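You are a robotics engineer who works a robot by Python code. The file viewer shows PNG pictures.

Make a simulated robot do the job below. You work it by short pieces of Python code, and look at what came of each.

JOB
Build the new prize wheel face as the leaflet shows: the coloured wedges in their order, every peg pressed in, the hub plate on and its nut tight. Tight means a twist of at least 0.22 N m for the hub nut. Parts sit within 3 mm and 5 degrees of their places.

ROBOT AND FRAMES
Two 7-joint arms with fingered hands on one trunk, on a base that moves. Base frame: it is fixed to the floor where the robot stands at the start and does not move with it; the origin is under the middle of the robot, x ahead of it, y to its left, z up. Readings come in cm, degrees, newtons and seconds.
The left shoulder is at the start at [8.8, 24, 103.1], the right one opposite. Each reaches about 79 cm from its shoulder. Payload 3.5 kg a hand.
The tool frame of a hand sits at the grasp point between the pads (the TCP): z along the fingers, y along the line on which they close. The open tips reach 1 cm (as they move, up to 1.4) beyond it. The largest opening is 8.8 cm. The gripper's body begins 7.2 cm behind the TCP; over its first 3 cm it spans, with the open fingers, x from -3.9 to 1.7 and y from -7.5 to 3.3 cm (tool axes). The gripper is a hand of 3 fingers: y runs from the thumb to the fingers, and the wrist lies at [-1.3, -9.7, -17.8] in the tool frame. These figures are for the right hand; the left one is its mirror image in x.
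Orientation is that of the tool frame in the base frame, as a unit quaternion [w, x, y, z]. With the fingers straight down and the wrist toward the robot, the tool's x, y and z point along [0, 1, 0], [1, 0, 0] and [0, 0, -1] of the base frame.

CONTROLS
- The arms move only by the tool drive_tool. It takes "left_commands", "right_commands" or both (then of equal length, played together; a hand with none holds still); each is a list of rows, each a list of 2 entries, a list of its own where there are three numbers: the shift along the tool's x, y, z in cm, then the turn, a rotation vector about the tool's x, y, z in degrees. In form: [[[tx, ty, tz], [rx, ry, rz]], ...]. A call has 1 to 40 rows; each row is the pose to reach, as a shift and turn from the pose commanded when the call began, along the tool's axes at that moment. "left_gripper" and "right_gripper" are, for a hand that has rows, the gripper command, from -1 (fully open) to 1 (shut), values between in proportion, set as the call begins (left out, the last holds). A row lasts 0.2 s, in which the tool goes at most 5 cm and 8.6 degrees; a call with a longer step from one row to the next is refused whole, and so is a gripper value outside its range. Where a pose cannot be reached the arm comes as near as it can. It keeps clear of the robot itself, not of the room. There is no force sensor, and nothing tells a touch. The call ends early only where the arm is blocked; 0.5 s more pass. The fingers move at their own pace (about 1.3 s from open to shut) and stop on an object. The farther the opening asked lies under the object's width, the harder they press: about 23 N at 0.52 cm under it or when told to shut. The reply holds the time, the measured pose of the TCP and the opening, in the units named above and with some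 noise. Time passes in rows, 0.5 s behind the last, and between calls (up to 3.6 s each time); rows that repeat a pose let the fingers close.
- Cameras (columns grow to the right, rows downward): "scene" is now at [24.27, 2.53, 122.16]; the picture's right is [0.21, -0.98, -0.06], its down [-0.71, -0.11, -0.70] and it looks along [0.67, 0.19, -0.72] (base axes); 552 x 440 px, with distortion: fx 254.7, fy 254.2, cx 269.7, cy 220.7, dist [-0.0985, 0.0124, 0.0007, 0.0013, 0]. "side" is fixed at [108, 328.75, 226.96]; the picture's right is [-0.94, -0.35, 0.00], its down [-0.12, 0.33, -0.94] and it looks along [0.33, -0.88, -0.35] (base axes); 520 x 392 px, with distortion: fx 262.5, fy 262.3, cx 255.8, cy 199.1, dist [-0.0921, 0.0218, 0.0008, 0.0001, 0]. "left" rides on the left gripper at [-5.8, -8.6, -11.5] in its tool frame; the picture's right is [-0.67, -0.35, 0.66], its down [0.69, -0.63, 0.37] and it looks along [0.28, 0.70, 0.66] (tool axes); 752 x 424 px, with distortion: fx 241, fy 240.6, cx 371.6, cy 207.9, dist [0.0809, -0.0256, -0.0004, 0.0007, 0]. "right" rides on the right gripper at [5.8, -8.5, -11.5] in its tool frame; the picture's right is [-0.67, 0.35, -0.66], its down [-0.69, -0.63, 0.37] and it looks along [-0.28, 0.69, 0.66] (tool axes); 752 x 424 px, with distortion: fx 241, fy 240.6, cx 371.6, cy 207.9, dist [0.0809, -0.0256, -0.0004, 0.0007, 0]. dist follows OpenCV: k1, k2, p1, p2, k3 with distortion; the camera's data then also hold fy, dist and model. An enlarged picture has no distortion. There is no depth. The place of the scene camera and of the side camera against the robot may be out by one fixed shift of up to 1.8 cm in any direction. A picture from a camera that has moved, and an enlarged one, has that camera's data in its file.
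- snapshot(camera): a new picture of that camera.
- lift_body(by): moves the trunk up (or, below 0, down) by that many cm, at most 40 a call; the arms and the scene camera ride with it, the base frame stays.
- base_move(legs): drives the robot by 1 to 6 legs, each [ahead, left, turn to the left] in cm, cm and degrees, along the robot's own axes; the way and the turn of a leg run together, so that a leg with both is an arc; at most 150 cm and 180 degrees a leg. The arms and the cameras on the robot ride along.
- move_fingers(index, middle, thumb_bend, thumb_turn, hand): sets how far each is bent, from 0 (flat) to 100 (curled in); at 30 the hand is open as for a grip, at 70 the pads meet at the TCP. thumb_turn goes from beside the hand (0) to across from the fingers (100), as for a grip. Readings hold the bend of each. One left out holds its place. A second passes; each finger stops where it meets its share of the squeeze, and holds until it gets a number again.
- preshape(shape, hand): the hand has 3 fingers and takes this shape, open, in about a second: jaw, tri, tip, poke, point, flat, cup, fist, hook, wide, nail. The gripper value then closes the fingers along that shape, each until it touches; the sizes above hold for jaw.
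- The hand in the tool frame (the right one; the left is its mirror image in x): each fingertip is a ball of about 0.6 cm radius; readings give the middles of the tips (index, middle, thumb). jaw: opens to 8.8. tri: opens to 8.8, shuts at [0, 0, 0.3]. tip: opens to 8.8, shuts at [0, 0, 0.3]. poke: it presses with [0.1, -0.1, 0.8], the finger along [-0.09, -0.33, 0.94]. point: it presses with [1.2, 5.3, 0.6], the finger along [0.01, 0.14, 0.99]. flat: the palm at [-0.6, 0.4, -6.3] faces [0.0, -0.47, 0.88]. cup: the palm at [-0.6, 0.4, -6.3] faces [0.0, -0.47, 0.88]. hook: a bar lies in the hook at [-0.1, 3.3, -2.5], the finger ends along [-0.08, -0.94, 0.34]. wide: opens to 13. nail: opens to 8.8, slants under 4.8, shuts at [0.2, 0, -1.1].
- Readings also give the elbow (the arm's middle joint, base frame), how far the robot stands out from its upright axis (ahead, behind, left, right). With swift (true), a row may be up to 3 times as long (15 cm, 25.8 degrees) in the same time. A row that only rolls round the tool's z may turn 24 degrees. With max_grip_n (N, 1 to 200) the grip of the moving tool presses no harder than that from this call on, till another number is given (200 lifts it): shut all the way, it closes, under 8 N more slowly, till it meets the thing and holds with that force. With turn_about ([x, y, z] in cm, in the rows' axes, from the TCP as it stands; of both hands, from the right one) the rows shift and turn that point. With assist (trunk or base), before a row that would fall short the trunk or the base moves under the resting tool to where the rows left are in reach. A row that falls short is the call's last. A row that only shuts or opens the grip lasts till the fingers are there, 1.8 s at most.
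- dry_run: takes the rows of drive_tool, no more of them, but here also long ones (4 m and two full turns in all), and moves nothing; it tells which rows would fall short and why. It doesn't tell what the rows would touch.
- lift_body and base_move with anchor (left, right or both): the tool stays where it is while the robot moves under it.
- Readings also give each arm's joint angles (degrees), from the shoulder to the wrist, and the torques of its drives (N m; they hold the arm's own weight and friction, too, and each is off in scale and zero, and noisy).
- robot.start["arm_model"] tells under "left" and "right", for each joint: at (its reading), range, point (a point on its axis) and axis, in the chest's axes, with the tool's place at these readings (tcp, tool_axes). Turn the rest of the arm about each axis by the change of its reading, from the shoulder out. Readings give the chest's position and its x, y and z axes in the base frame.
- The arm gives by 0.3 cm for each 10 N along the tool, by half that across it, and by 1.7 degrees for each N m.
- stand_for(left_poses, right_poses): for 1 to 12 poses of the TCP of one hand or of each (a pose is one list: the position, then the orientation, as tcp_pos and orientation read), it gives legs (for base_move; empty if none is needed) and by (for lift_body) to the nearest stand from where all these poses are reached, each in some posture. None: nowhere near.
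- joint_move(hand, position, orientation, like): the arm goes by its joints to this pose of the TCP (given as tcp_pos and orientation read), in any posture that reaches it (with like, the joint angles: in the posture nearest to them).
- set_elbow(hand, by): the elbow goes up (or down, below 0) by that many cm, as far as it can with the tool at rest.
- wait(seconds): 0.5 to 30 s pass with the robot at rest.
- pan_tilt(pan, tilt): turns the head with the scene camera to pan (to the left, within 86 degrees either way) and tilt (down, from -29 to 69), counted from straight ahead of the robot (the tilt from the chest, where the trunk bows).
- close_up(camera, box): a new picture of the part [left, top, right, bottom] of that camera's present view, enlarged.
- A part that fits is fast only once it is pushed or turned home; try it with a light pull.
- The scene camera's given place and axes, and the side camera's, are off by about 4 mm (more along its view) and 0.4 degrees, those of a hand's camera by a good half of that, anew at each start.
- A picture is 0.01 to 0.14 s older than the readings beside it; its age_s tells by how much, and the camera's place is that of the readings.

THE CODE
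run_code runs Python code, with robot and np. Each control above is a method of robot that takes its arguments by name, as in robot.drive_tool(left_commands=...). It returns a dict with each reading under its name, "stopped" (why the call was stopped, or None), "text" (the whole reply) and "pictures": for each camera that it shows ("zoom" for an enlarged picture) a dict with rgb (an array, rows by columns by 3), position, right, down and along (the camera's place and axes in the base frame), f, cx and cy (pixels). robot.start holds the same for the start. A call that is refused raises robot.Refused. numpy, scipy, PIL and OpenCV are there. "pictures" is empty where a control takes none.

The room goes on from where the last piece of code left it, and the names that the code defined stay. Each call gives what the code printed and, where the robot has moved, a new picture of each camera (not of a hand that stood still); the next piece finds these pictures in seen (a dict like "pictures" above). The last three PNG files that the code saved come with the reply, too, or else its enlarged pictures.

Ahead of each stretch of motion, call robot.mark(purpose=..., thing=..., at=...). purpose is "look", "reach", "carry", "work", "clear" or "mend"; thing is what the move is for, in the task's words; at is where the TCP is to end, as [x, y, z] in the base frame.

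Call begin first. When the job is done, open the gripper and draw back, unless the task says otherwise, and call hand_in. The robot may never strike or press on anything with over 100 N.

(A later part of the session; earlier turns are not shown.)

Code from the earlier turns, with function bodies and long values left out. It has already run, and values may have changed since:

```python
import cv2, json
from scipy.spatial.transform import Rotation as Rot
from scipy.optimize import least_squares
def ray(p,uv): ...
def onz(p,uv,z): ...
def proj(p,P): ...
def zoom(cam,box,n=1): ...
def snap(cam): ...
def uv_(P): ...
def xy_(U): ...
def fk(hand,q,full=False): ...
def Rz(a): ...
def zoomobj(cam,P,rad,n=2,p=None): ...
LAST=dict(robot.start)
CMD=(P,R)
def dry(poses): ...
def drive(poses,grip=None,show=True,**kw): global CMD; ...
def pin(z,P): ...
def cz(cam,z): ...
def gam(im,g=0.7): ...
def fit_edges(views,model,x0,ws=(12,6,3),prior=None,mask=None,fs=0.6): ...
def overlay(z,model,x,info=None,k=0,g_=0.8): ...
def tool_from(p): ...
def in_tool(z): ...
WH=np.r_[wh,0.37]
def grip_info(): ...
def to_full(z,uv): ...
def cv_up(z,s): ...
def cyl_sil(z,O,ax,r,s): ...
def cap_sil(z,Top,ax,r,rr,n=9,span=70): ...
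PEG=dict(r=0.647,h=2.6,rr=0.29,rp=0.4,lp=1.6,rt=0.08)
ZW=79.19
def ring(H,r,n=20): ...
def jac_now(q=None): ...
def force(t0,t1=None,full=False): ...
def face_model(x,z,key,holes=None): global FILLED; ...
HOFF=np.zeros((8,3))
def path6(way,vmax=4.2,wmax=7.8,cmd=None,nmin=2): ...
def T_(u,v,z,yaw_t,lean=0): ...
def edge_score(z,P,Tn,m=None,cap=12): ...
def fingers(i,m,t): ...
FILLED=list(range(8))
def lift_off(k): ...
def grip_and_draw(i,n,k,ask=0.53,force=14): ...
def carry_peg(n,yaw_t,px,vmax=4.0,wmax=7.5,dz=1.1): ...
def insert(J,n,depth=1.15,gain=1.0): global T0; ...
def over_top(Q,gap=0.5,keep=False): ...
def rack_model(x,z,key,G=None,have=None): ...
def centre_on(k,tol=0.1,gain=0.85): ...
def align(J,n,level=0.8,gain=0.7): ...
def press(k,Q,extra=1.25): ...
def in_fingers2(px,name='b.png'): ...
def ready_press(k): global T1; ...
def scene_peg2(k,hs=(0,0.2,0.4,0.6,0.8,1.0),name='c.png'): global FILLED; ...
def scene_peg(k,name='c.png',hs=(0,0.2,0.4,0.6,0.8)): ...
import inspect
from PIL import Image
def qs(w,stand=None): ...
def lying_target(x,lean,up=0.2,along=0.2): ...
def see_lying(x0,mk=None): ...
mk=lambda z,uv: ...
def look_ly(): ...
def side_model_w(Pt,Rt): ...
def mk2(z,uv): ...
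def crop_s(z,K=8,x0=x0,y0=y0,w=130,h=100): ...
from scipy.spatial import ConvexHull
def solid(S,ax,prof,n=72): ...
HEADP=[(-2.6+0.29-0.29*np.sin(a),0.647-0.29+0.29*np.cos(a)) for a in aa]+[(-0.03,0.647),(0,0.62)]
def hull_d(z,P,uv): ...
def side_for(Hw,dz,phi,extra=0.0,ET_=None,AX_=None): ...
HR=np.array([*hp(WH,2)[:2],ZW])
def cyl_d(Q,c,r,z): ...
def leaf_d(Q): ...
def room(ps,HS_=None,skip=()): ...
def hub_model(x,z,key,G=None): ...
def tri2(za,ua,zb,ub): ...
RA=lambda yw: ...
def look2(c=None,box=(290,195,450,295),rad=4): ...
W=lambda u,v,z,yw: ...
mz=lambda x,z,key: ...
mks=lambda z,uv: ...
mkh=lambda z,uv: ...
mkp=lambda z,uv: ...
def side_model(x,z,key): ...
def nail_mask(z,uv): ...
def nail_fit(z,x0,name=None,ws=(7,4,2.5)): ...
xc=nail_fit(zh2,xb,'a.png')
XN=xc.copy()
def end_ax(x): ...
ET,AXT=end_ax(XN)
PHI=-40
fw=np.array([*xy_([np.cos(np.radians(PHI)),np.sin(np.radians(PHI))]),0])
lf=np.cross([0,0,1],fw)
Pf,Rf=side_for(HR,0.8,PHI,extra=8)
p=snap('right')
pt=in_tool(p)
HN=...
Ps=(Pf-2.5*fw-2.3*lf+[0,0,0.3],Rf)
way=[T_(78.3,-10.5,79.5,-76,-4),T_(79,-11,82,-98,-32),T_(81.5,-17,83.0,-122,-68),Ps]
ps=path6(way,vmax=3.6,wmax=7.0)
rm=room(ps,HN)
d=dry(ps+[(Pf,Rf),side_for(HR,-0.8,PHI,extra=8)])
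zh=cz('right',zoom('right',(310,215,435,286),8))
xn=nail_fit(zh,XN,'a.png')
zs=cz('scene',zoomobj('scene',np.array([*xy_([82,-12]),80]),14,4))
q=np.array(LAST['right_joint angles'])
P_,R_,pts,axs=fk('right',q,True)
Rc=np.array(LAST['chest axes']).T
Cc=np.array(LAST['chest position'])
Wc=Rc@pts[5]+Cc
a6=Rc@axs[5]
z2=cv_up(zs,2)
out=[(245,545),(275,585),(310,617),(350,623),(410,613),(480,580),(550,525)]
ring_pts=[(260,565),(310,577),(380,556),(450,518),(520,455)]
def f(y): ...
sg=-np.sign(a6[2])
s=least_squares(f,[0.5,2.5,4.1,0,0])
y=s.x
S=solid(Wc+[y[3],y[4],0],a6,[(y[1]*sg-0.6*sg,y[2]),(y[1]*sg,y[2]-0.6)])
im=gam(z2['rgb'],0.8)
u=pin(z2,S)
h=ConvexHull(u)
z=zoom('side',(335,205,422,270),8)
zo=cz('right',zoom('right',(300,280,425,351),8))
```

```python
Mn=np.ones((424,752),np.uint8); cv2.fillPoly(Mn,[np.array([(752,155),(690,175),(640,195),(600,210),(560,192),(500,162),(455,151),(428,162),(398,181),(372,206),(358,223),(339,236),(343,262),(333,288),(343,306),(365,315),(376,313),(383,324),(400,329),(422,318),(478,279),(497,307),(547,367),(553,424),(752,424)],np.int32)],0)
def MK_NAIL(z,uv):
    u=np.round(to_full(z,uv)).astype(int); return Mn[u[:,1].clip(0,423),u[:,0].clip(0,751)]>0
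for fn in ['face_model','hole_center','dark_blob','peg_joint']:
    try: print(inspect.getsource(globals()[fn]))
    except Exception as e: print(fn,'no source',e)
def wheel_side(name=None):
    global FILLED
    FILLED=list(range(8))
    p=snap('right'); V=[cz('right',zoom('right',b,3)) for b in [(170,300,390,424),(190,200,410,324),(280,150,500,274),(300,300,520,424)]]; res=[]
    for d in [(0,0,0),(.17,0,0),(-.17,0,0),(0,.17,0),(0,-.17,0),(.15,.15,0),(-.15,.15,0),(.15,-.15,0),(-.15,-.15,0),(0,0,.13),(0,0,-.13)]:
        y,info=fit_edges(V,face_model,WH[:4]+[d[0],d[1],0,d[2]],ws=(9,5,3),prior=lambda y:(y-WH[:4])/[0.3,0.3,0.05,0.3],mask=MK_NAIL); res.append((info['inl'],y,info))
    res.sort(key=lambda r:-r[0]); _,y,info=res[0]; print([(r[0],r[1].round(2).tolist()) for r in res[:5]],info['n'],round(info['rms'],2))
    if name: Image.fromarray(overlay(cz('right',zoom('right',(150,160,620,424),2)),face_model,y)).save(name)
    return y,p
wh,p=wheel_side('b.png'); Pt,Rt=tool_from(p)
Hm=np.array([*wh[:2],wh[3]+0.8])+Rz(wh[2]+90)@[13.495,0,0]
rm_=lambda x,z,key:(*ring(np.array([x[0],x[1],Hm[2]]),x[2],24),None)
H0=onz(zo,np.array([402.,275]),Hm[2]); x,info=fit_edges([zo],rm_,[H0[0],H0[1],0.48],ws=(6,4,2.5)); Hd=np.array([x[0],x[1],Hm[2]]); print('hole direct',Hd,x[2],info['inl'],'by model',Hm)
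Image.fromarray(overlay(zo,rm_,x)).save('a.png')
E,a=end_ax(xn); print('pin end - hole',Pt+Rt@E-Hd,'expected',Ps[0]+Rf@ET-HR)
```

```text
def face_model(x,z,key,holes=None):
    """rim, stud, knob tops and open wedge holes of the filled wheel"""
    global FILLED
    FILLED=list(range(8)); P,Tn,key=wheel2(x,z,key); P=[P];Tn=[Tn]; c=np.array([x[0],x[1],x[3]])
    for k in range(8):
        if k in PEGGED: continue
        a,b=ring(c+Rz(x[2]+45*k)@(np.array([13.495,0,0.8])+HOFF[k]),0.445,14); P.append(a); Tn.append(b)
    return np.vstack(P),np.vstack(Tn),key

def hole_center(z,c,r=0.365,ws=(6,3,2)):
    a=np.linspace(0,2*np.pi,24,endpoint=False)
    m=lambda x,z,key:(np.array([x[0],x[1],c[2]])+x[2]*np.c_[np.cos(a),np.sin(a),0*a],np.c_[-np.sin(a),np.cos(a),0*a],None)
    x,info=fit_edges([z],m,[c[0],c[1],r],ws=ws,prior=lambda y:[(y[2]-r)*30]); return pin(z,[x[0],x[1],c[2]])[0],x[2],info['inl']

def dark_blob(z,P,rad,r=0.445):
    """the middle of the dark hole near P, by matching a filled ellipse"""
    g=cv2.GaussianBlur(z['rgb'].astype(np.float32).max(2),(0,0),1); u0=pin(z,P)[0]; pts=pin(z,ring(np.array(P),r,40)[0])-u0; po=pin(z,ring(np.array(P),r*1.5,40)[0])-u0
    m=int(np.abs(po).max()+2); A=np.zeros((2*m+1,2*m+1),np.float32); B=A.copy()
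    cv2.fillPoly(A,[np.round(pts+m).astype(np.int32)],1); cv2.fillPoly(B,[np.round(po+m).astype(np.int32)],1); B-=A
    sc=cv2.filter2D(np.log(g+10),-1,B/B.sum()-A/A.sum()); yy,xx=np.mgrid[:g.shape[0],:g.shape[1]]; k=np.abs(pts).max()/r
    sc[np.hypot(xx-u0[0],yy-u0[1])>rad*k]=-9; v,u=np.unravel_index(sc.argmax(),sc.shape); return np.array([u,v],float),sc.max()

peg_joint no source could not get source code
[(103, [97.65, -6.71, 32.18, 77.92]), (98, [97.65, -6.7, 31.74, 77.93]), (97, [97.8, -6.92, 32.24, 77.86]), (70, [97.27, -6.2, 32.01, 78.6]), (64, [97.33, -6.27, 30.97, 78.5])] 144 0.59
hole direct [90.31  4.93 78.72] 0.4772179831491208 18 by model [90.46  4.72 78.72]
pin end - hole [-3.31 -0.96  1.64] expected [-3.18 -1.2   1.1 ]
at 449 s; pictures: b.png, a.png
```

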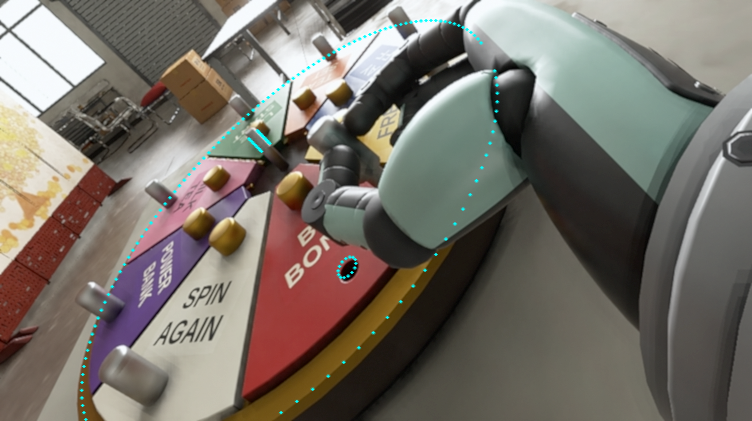

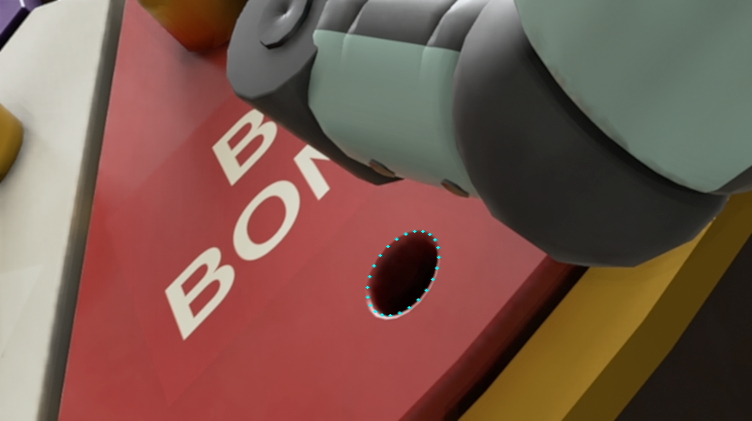

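```python
def pegs_model(x,z,key,ks=(1,0,7,6,5,4)):
    c=np.array([x[0],x[1],x[3]+0.8]); dn=np.array([0,0,-1.0]); P=[];Tn=[]
    for k in ks:
        S=c+Rz(x[2]+45*k)@[13.495,0,0]
        for a in (cyl_sil(z,S,dn,PEG['r'],-np.linspace(0.3,PEG['h']-0.45,6)),cap_sil(z,S,dn,PEG['r'],0.03,7,60),cap_sil(z,S-dn*PEG['h'],-dn,PEG['r'],PEG['rr'],9,75)):
            P.append(a[0]); Tn.append(a[1])
    return np.vstack(P),np.vstack(Tn),None
def wheel_by_pegs(name=None,ks=(1,0,7,6,5),x0=None):
    p=snap('right'); pc=cz('right',p); V=[]; x0=WH[:4] if x0 is None else x0
    for k in ks:
        u=np.ravel(proj(pc,np.array([*x0[:2],x0[3]+2.1])+Rz(x0[2]+45*k)@[13.495,0,0])); a=np.clip(u[0]-62,0,627); b=np.clip(u[1]-35,0,353)
        z=cz('right',zoom('right',(a,b,a+125,b+71),4)); z['k']=k; V.append(z)
    m=lambda x,z,key: pegs_model(x,z,key,ks=(z['k'],)); res=[]
    for d in [(0,0,0),(.15,0,0),(-.15,0,0),(0,.15,0),(0,-.15,0),(0,0,.15),(0,0,-.15),(0,0,-.3)]:
        y,info=fit_edges(V,m,x0+[d[0],d[1],0,d[2]],ws=(12,7,4,2.5),mask=MK_NAIL,fs=0.8); res.append((sum(edge_score(z,*m(y,z,None)[:2],MK_NAIL) for z in V),y,info))
    res.sort(key=lambda r:-r[0]); _,y,info=res[0]; print([(round(float(r[0])),r[2]['inl'],r[1].round(2).tolist()) for r in res[:4]],info['n'],round(info['rms'],2))
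    if name:
        ims=[]
        for z in V:
            o=overlay(z,m,y); u=pin(z,m(y,z,None)[0]).mean(0).astype(int); o=np.pad(o,((200,200),(200,200),(0,0))); ims.append(o[u[1]+200-150:u[1]+200+150,u[0]+200-150:u[0]+200+150])
        Image.fromarray(np.hstack(ims)).save(name)
    return y,p,V
wh,p,V=wheel_by_pegs('b.png'); Pt,Rt=tool_from(p); print('tool',Pt,'cmd',CMD[0])
Hm=np.array([*wh[:2],wh[3]+0.8])+Rz(wh[2]+90)@[13.495,0,0]
H0=onz(zo,np.array([402.,275]),Hm[2]); print('hole direct',H0,'by model',Hm,'HOFF',HOFF[2])
print('pin end - hole',Pt+Rt@E-H0,Pt+Rt@E-Hm)
```

```text
[(137, 60, [97.38, -6.17, 31.69, 77.99]), (93, 52, [97.75, -6.28, 31.12, 77.93]), (90, 56, [97.21, -6.18, 32.32, 78.39]), (89, 56, [97.21, -6.18, 32.32, 78.4])] 102 0.74
tool [88.24  3.25 82.82] cmd [88.49  3.25 82.76]
hole direct [90.26  5.02 78.79] by model [90.29  5.31 78.79] HOFF [0. 0. 0.]
pin end - hole [-3.25 -1.06  1.57] [-3.29 -1.34  1.57]
at 449 s; pictures: b.png
```

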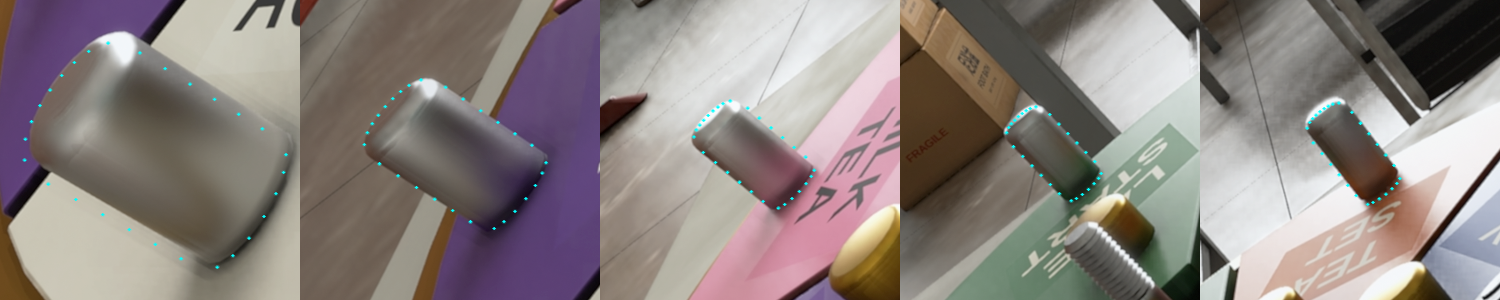

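```python
WC0=np.array([WH[0],WH[1],ZW]); HW=WC0+Rz(WH[2]+90)@[13.495,0,0]
def xf(x,P,piv=HW): return piv+x[:3]+(np.asarray(P)-piv)@Rot.from_rotvec(x[3:6],degrees=True).as_matrix().T
def m6(x,z,key):
    R=Rot.from_rotvec(x[3:6],degrees=True).as_matrix(); dn=R@[0,0,-1.0]; k=z['k']
    if k=='hole':
        P,Tn=ring(HW,0.48,24); return xf(x,P),Tn@R.T,None
    if k=='stud':
        a=cyl_sil(z,xf(x,WC0),dn,0.4,-np.linspace(-0.4,0.9,8)); return a[0],a[1],None
    S=xf(x,WC0+Rz(WH[2]+45*k)@[13.495,0,0]); A=[cyl_sil(z,S,dn,PEG['r'],-np.linspace(0.3,PEG['h']-0.45,6)),cap_sil(z,S,dn,PEG['r'],0.03,7,60),cap_sil(z,S-dn*PEG['h'],-dn,PEG['r'],PEG['rr'],9,75)]
    return np.vstack([a[0] for a in A]),np.vstack([a[1] for a in A]),None
def views6(ks,x0):
    p=snap('right'); pc=cz('right',p); V=[]
    for k in ks:
        Q=HW if k=='hole' else WC0+[0,0,0.3] if k=='stud' else WC0+Rz(WH[2]+45*k)@[13.495,0,1.3]
        u=np.ravel(proj(pc,xf(x0,Q))); a=np.clip(u[0]-62,0,627); b=np.clip(u[1]-35,0,353); z=cz('right',zoom('right',(a,b,a+125,b+71),6)); z['k']=k; V.append(z)
    return p,V
def show6(V,y,name):
    ims=[]
    for z in V:
        o=overlay(z,m6,y); u=pin(z,m6(y,z,None)[0]).mean(0).astype(int); o=np.pad(o,((300,300),(300,300),(0,0))); ims.append(o[u[1]+150:u[1]+450,u[0]+150:u[0]+450])
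    while len(ims)%4: ims.append(0*ims[0])
    Image.fromarray(np.vstack([np.hstack(ims[i:i+4]) for i in range(0,len(ims),4)])).save(name)
def fit6(V,starts,name=None):
    res=[]
    for x0 in starts:
        y,info=fit_edges(V,m6,x0,ws=(14,8,4,2.5),mask=MK_NAIL,fs=0.8); res.append((sum(edge_score(z,*m6(y,z,None)[:2],MK_NAIL) for z in V),y,info))
    res.sort(key=lambda r:-r[0]); _,y,info=res[0]; print([(round(float(r[0])),r[2]['inl'],r[1].round(2).tolist()) for r in res[:4]],info['n'],round(info['rms'],2))
    if name: show6(V,y,name)
    return y
p,V=views6((1,0,7,6,5,'hole','stud'),np.zeros(6)); Pt,Rt=tool_from(p)
rr=ray(zo,np.array([402.,275]))[0]; starts=[]
for zz in (78.8,79.0,79.2,79.35):
    for rv in [(0,0,0),(0.5,0,0),(-0.5,0,0),(0,0.5,0),(0,-0.5,0)]:
        starts.append(np.r_[onz(zo,np.array([402.,275]),zz)-HW,rv])
y6=fit6(V,starts,'b.png'); print('pin end - hole',Pt+Rt@E-(HW+y6[:3]))
```

```text
[(213, 99, [-0.49, 0.08, -0.17, 0.24, 0.78, 0.02]), (213, 101, [-0.49, 0.08, -0.17, 0.24, 0.78, 0.02]), (213, 97, [-0.49, 0.08, -0.17, 0.24, 0.78, 0.02]), (213, 97, [-0.49, 0.08, -0.17, 0.24, 0.78, 0.02])] 143 0.71
pin end - hole [-3.07 -1.25  1.34]
at 449 s; pictures: b.png
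```

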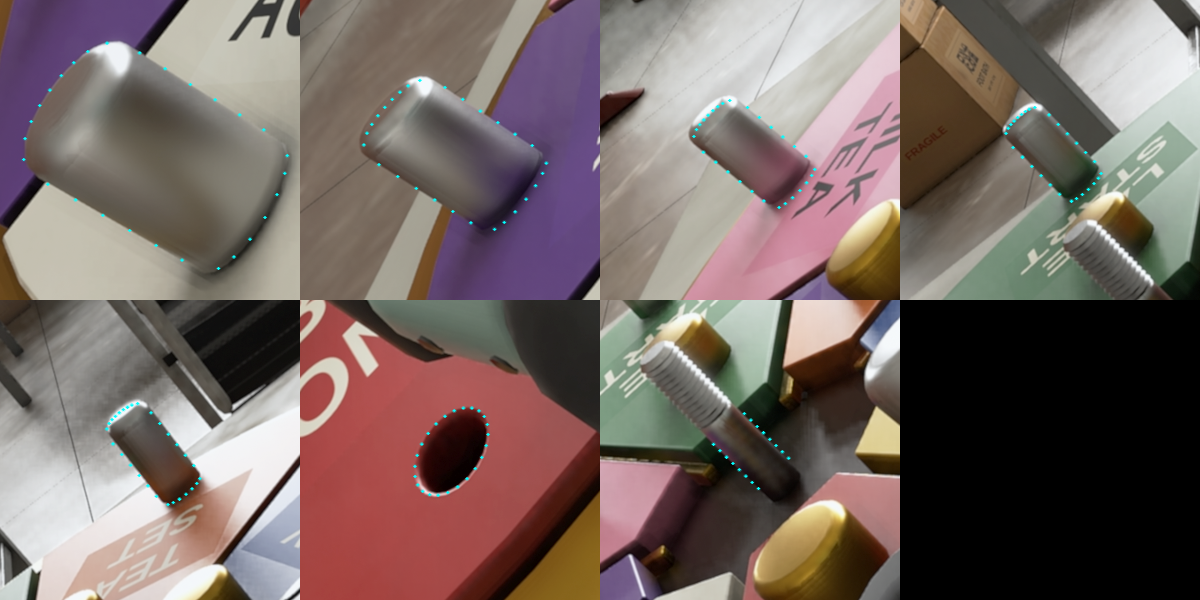

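```python
zs=cz('scene',zoomobj('scene',HW+[0,0,2.5],4,12)); z3=cv_up(zs,3)
E,a=end_ax(xn); Sw=Pt+Rt@xn[:3]; aw=Rt@a; Hh=HW+y6[:3]
im=gam(z3['rgb'],0.8).copy()
def draw_hull(im,z,P,col=(0,255,255)):
    u=pin(z,P); h=ConvexHull(u); cv2.polylines(im,[np.round(u[h.vertices]).astype(np.int32)],True,col,1,cv2.LINE_AA)
draw_hull(im,z3,solid(Sw,aw,HEADP)); draw_hull(im,z3,ring(Hh,0.48,40)[0]); draw_hull(im,z3,solid(xf(y6,WC0+Rz(WH[2]+45)@[13.495,0,0]),np.array([0,0,-1.0]),HEADP))
Image.fromarray(im[100:1000,450:1400]).save('b.png')
```

```text
at 449 s; pictures: b.png
```

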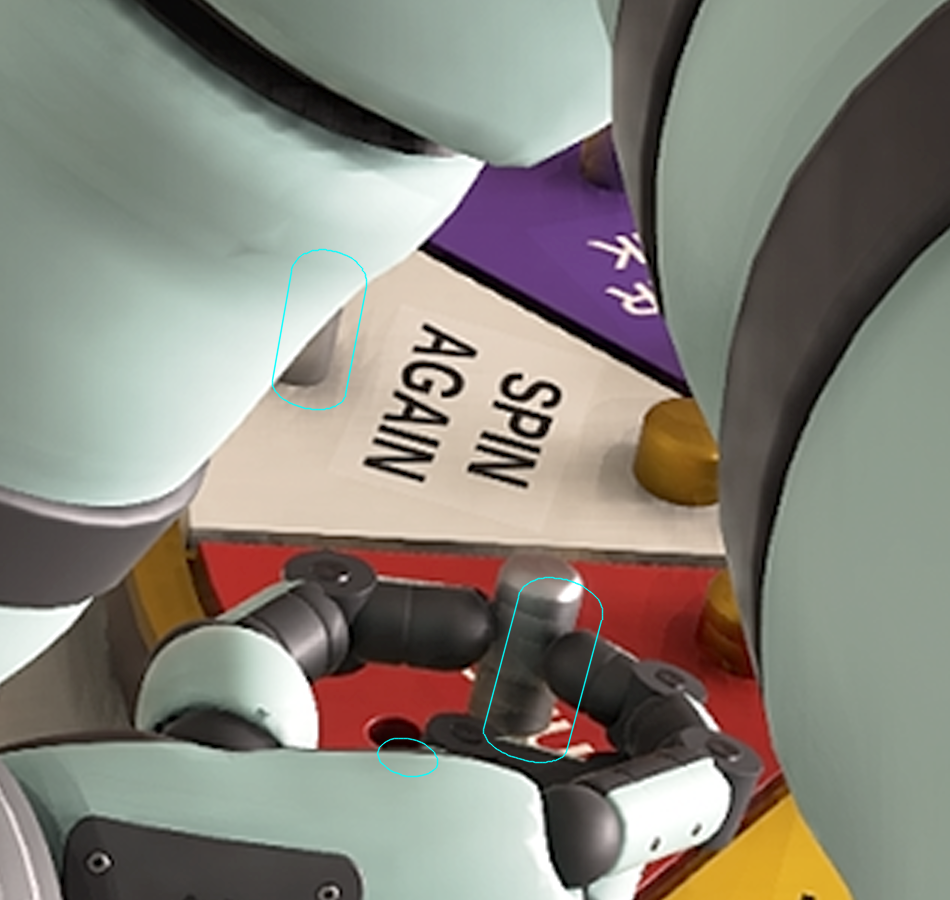

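```python
rel=Pt+Rt@E-Hh; print('axis',aw)
P,R=CMD; D=-rel+[0,0,0.42]
ps=[(P+D*np.array([a_,a_,b_]),R) for a_,b_ in ((0.3,0.05),(0.7,0.3),(0.95,0.7),(1,1))]; d=dry(ps+[(P+D-[0,0,1.3],R)]); print(d); assert d.startswith('every row')
robot.mark(purpose='carry',thing='peg',at=[float(v) for v in P+D])
r=drive(ps,show=False); grip_info()
def side_meas(y0,ks=(1,0,7,6,5),name='c.png'):
    zh=cz('right',zoom('right',(310,215,435,286),8)); x=nail_fit(zh,xn,'a.png'); E,a=end_ax(x)
    p,V=views6(ks,y0); Pt,Rt=tool_from(p)
    y=fit6(V,[y0+np.r_[d_,0,0,0] for d_ in [(0,0,0),(.12,0,0),(-.12,0,0),(0,.12,0),(0,-.12,0),(0,0,.12),(0,0,-.12)]],name)
    return dict(x=x,E=E,a=a,y=y,Pt=Pt,Rt=Rt,V=V)
# the same features without the hole in the earlier view, as the reference
y6b=fit6(V[:5],[y6]); print('bias without hole',y6b[:3]-y6[:3])
M=side_meas(y6b); Hh2=HW+M['y'][:3]-(y6b[:3]-y6[:3]); print('pin end - hole',M['Pt']+M['Rt']@M['E']-Hh2)
zs=cz('scene',zoomobj('scene',HW+[0,0,2.5],4,12)); z3=cv_up(zs,3); im=gam(z3['rgb'],0.8).copy()
draw_hull(im,z3,solid(M['Pt']+M['Rt']@M['x'][:3],M['Rt']@M['a'],HEADP)); draw_hull(im,z3,ring(Hh2,0.48,40)[0]); draw_hull(im,z3,solid(xf(M['y'],WC0+Rz(WH[2]+45)@[13.495,0,0]),np.array([0,0,-1.0]),HEADP))
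Image.fromarray(im[100:1000,450:1400]).save('b.png')
```

```text
axis [-0.18  0.06 -0.98]
every row is in reach
TEXT: ["right joints allow a turn about the tool's z of: [100.0, -10.0]"]
z 81.85 cmd 81.84 w 0.74 [[0.31, 0.79, -0.97], [-0.67, -0.38, -4.74], [0.17, -1.37, -1.21]] [74.0, 99.0, 50.0, 100.0]
[(162, 96, [-0.55, 0.1, -0.25, 0.4, 0.16, 0.09])] 119 0.6
bias without hole [-0.06  0.02 -0.08]
shoulder [-1.121, -0.223, -0.997] slopes [0.013, -0.06] end [-2.62, -0.2, -1.09] top [1.47, -0.26, -0.84] 32 32 0.38
[(151, 89, [-0.36, 0.07, -0.07, 0.18, 0.73, 0.01]), (151, 89, [-0.36, 0.07, -0.07, 0.18, 0.73, 0.0]), (151, 89, [-0.36, 0.07, -0.07, 0.18, 0.73, 0.0]), (151, 89, [-0.36, 0.07, -0.07, 0.18, 0.73, 0.0])] 116 0.65
pin end - hole [ 0.11 -0.12  0.25]
at 450 s; pictures: scene, right, side, a.png, c.png, b.png
```

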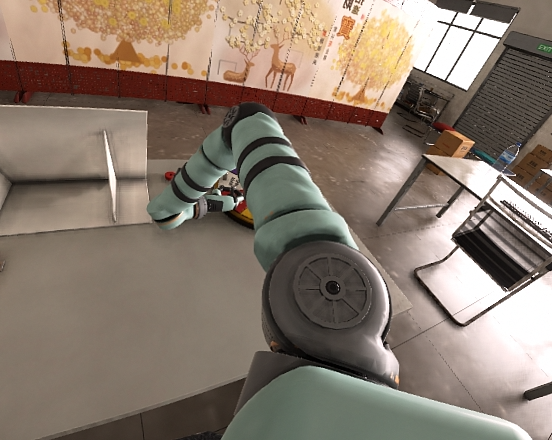

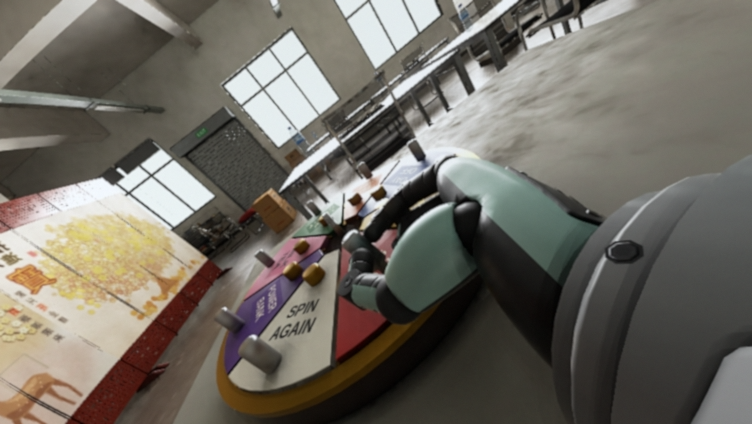

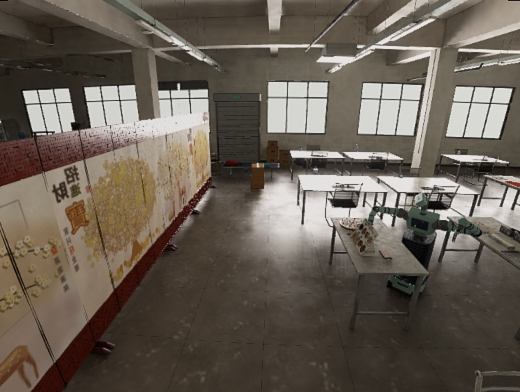

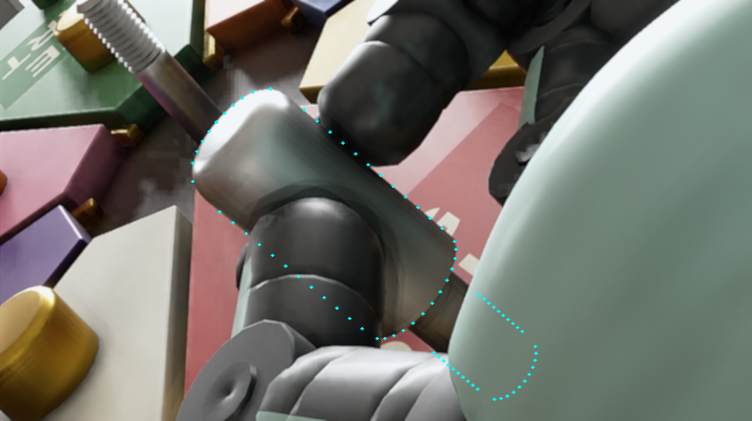

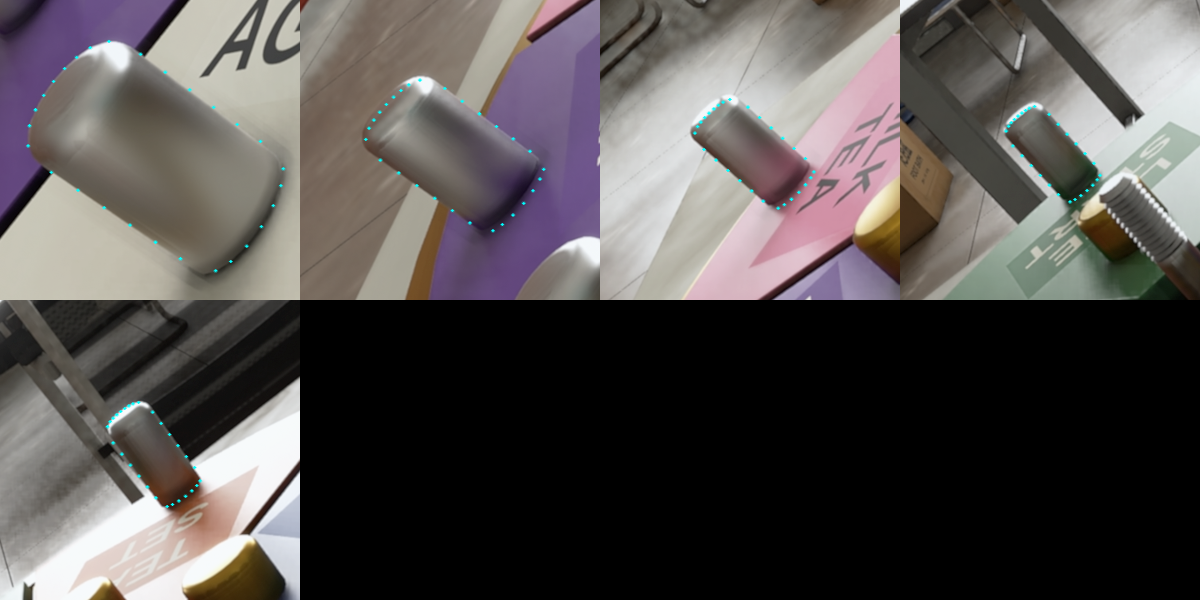

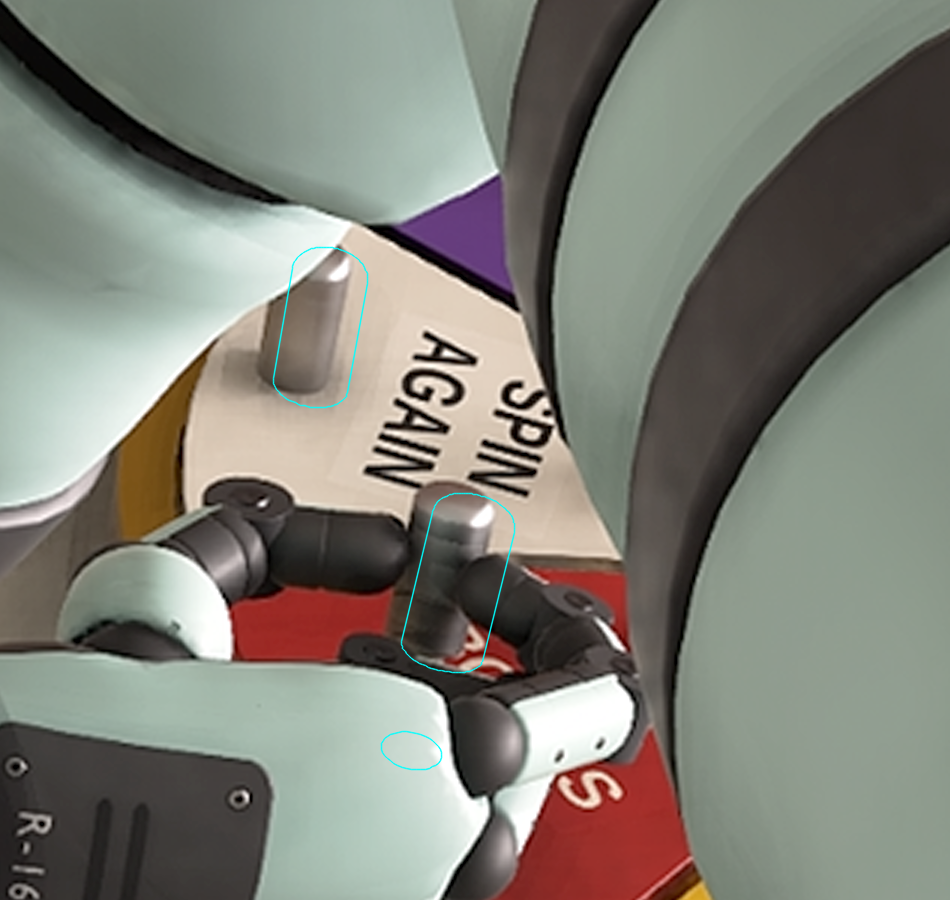

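```python
Ew=M['Pt']+M['Rt']@M['E']; Hu=HW+M['y'][:3]
ue=pin(z3,Ew)[0]-[450,100]+[-17,-14]; uh=np.array([392.,742]); Jm=np.array([(pin(z3,Hu+0.1*e)[0]-pin(z3,Hu)[0])/0.1 for e in np.eye(3)]).T
rel0=Ew-Hu; print('hand',rel0,'scene px',ue-uh,'hand predicts',Jm@rel0)
A_=np.vstack([np.eye(3)/0.08,Jm/3.5]); rel=np.linalg.lstsq(A_,np.r_[rel0/0.08,(ue-uh)/3.5],rcond=None)[0]; print('joint',rel)
P,R=CMD; T0=LAST['right_joint torques']; aw=M['Rt']@M['a']; bk=np.r_[aw[:2],0]/np.linalg.norm(aw[:2])
P1=P-rel*np.array([0.9,0.9,1])
ps=[(P1+[0,0,0.25],R),(P1+[0,0,0.08],R),(P1-[0,0,0.15]+0.01*bk,R),(P1-[0,0,0.42]+0.04*bk,R)]
robot.mark(purpose='work',thing='peg',at=[float(v) for v in P1-[0,0,0.8]])
r=drive(ps,show=False); grip_info(); print('force',force(T0)[0])
M2=side_meas(M['y']); print('pin end - hole',M2['Pt']+M2['Rt']@M2['E']-HW-M2['y'][:3])
zs=cz('scene',zoomobj('scene',HW+[0,0,2.5],4,12)); z3=cv_up(zs,3); Image.fromarray(gam(z3['rgb'],0.8)[100:1000,450:1400]).save('b.png')
```

```text
hand [ 0.17 -0.14  0.33] scene px [ 12.03 -20.92] hand predicts [ 12.13 -21.34]
joint [ 0.17 -0.14  0.33]
TEXT: ["right joints allow a turn about the tool's z of: [100.0, -20.0]"]
z 81.08 cmd 81.09 w 0.74 [[0.31, 0.79, -0.97], [-0.67, -0.38, -4.74], [0.28, -1.27, -1.21]] [74.0, 99.0, 50.0, 100.0]
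force [ 0.48 -0.22  0.22]
shoulder [-1.126, -0.21, -0.918] slopes [-0.017, -0.037] end [-2.62, -0.24, -0.97] top [1.47, -0.17, -0.82] 23 26 0.41
[(154, 106, [-0.41, 0.09, -0.26, -0.0, 0.17, 0.05]), (154, 106, [-0.41, 0.09, -0.26, -0.0, 0.17, 0.05]), (154, 106, [-0.41, 0.09, -0.26, -0.0, 0.17, 0.05]), (154, 106, [-0.41, 0.09, -0.26, -0.0, 0.17, 0.05])] 118 0.54
pin end - hole [ 0.08  0.02 -0.29]
at 451 s; pictures: scene, right, side, a.png, c.png, b.png
```

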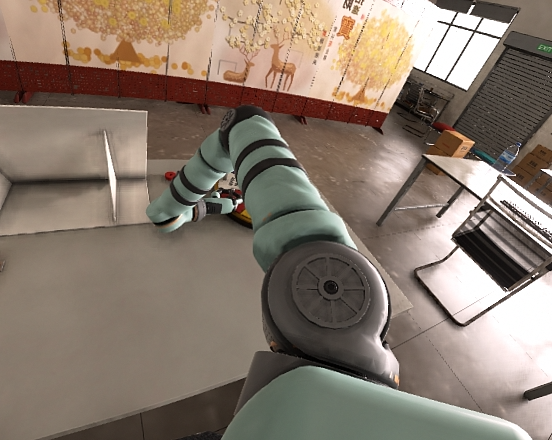

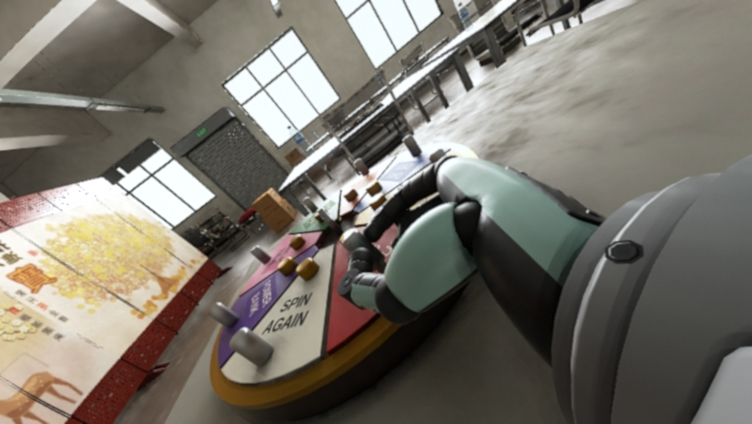

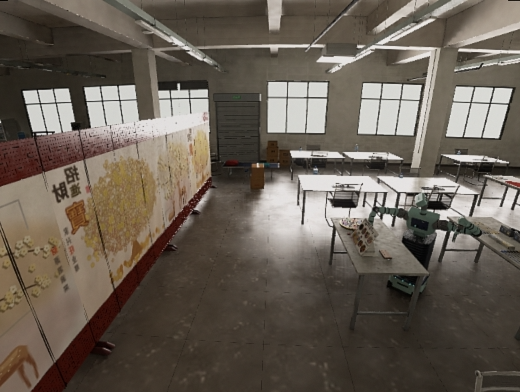

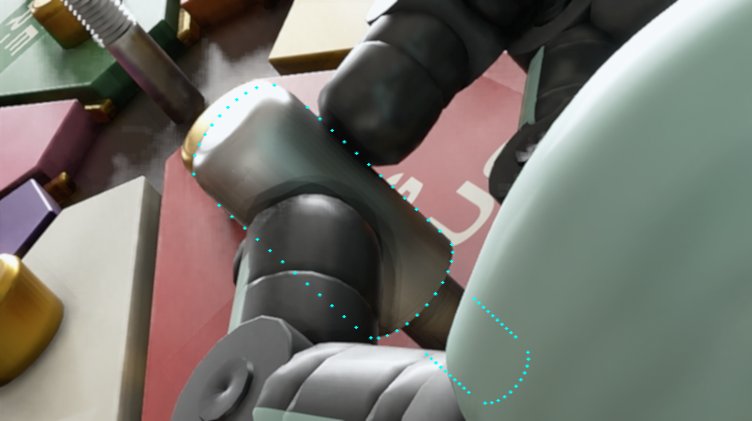

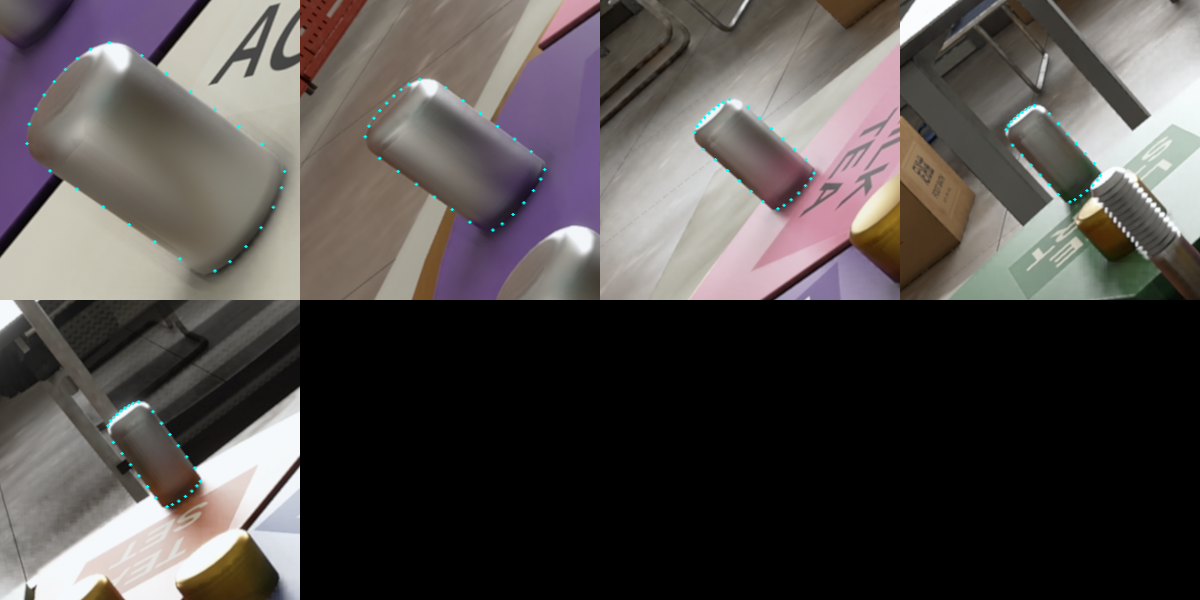

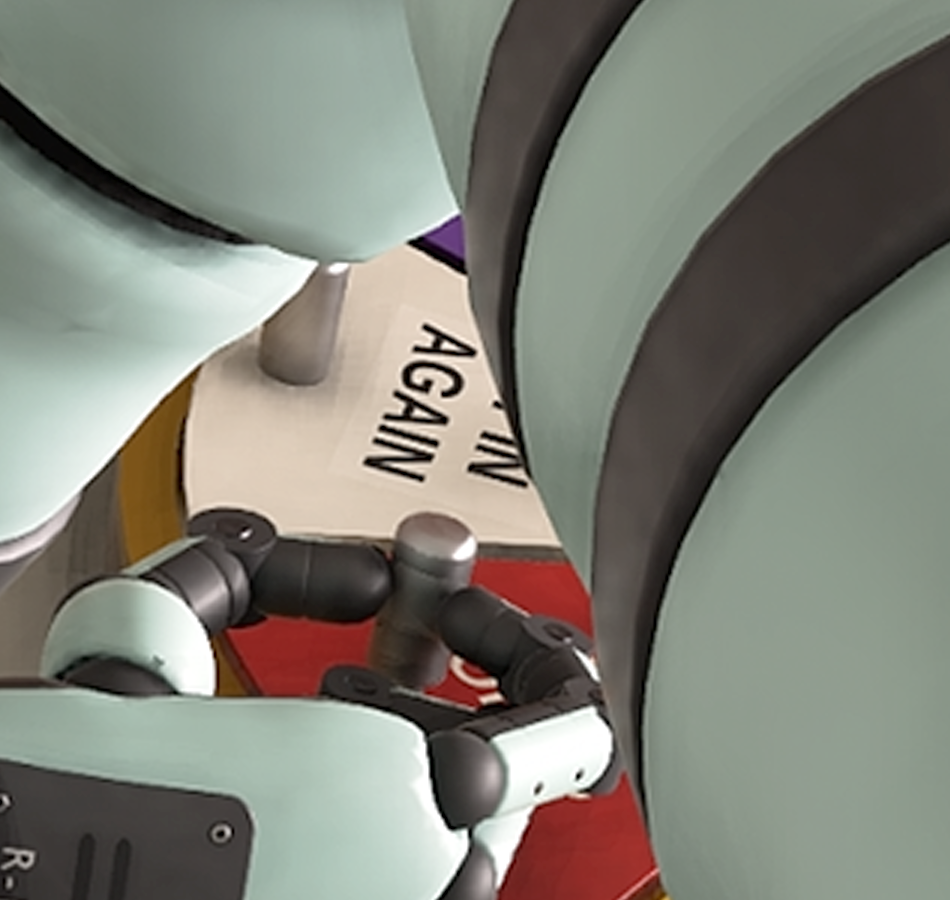

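```python
P,R=CMD
ps=[(P-[0,0,0.2]+0.04*bk,R),(P-[0,0,0.42]+0.09*bk,R)]
r=drive(ps,show=False); grip_info(); print('force',force(T0)[0])
M3=side_meas(M2['y']); print('pin end - hole',M3['Pt']+M3['Rt']@M3['E']-HW-M3['y'][:3],'axis',M3['Rt']@M3['a'])
zs=cz('scene',zoomobj('scene',HW+[0,0,2.5],4,12)); z3=cv_up(zs,3); Image.fromarray(gam(z3['rgb'],0.8)[100:1000,450:1400]).save('b.png')
```

```text
TEXT: ["right joints allow a turn about the tool's z of: [100.0, -20.0]"]
z 80.74 cmd 80.67 w 0.74 [[0.31, 0.79, -0.97], [-0.67, -0.38, -4.74], [0.28, -1.27, -1.21]] [74.0, 99.0, 50.0, 100.0]
force [ 0.59 -0.1   3.93]
shoulder [-1.065, -0.442, -1.206] slopes [-0.143, -0.279] end [-2.5, -0.65, -1.61] top [1.42, -0.09, -0.51] 17 22 0.56
[(148, 88, [-0.42, 0.17, -0.03, 0.15, 0.72, 0.12]), (148, 89, [-0.42, 0.17, -0.03, 0.15, 0.71, 0.12]), (148, 88, [-0.42, 0.17, -0.03, 0.15, 0.71, 0.12]), (148, 88, [-0.42, 0.17, -0.03, 0.15, 0.71, 0.12])] 111 0.65
pin end - hole [-0.39  0.74 -0.54] axis [-0.31  0.26 -0.91]
at 452 s; pictures: scene, right, side, a.png, c.png, b.png
```

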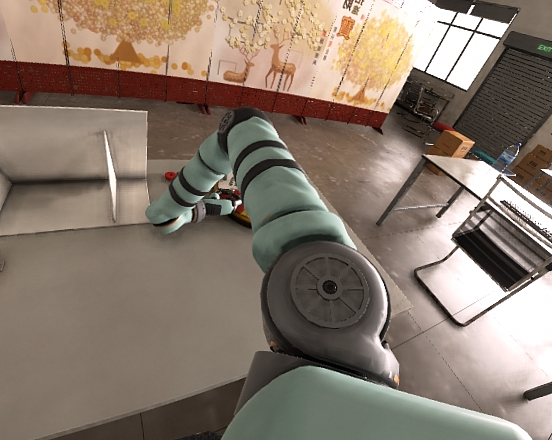

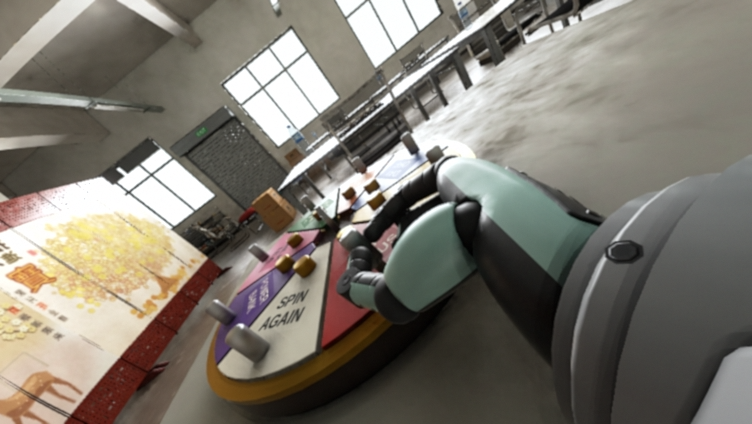

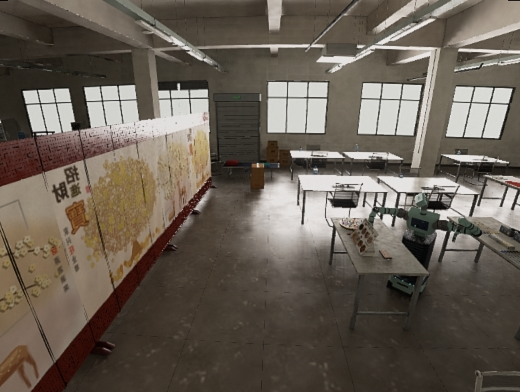

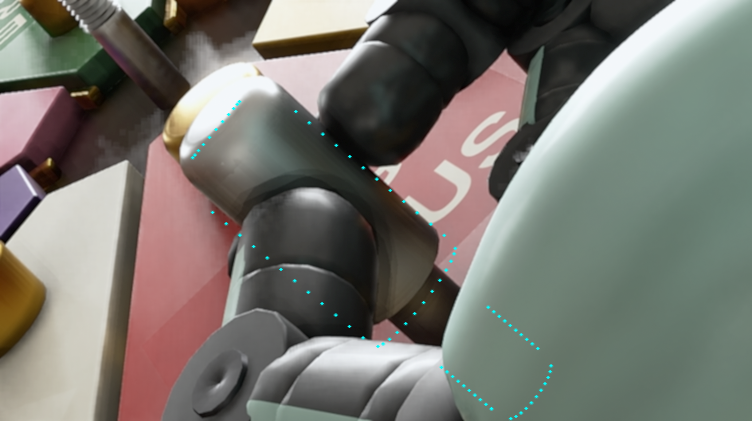

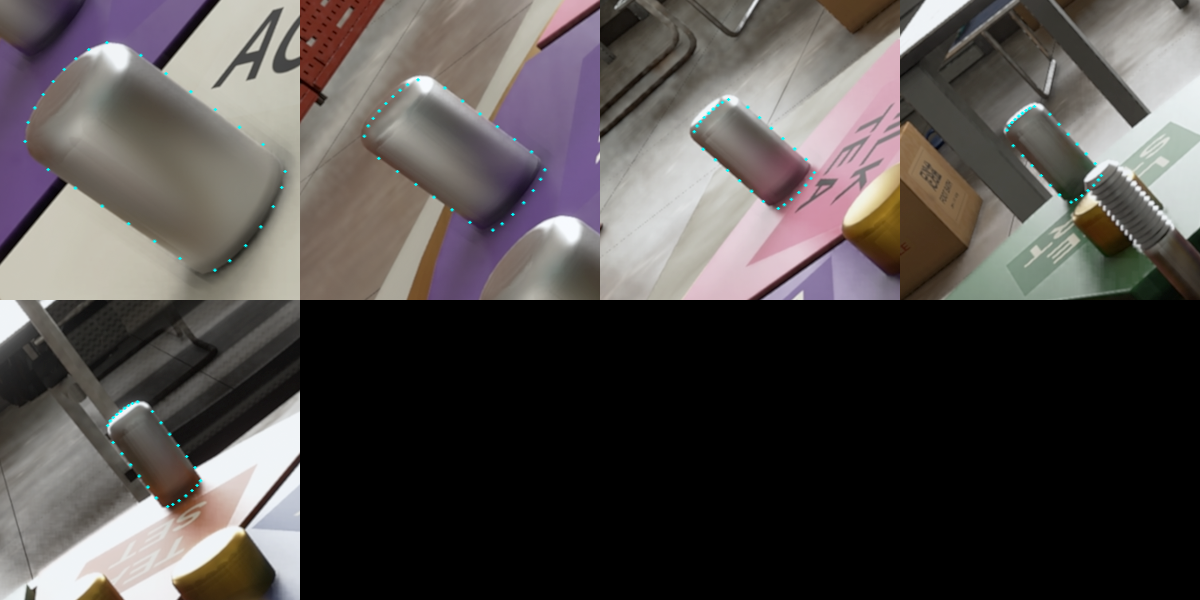

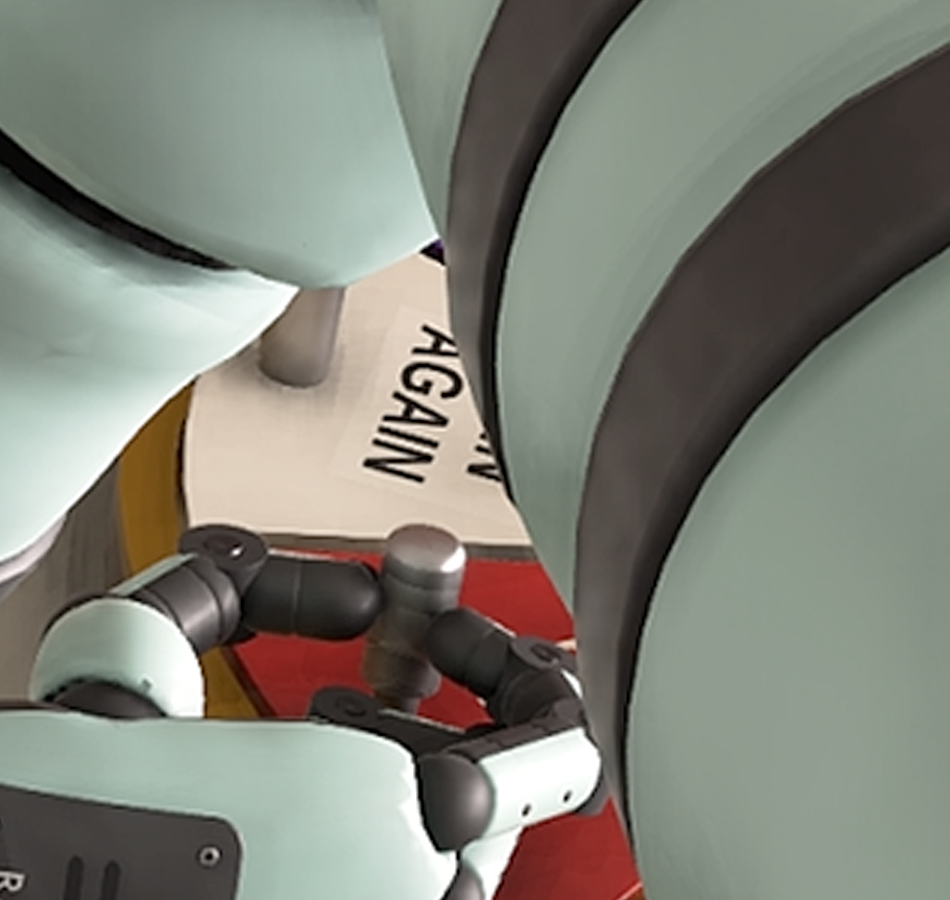

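```python
zh=cz('right',zoom('right',(310,215,435,286),12)); zt=in_tool(zh)
Image.fromarray(cv2.resize(gam(zh['rgb'],0.6)[40:380,140:520],None,fx=3,fy=3,interpolation=cv2.INTER_CUBIC)).save('c.png')
res=[]
for x0 in [(-0.88,-0.22,-0.9,0,-0.03),(-0.85,-0.2,-0.85,0,0),(-0.92,-0.22,-0.9,0,-0.05)]:
    res.append(nail_fit(zh,x0,'a.png',ws=(6,4,2.5)))
x=res[-1]; E,a=end_ax(x)
for y in (M3['y'],):
    Hh=HW+y[:3]; print('shoulder-hole',M3['Pt']+M3['Rt']@x[:3]-Hh,'end-hole',M3['Pt']+M3['Rt']@E-Hh,'axis',M3['Rt']@a)
z8=cv_up(zs,8); c=pin(z8,Hh+[0,0,1.8])[0].astype(int)+[-45,-50]; Image.fromarray(gam(z8['rgb'],0.65)[c[1]-350:c[1]+350,c[0]-400:c[0]+400]).save('b.png')
```

```text
shoulder [-0.945, -0.194, -0.865] slopes [0.021, 0.007] end [-2.45, -0.16, -0.85] top [1.65, -0.25, -0.88] 28 31 0.37
shoulder [-0.947, -0.188, -0.859] slopes [0.024, 0.01] end [-2.45, -0.15, -0.84] top [1.65, -0.25, -0.89] 27 29 0.21
shoulder [-0.947, -0.188, -0.859] slopes [0.024, 0.011] end [-2.45, -0.15, -0.84] top [1.65, -0.25, -0.89] 27 29 0.21
shoulder-hole [ 0.31 -0.02  0.91] end-hole [ 0.13 -0.01 -0.58] axis [-0.12  0.01 -0.99]
at 452 s; pictures: c.png, a.png, b.png
```

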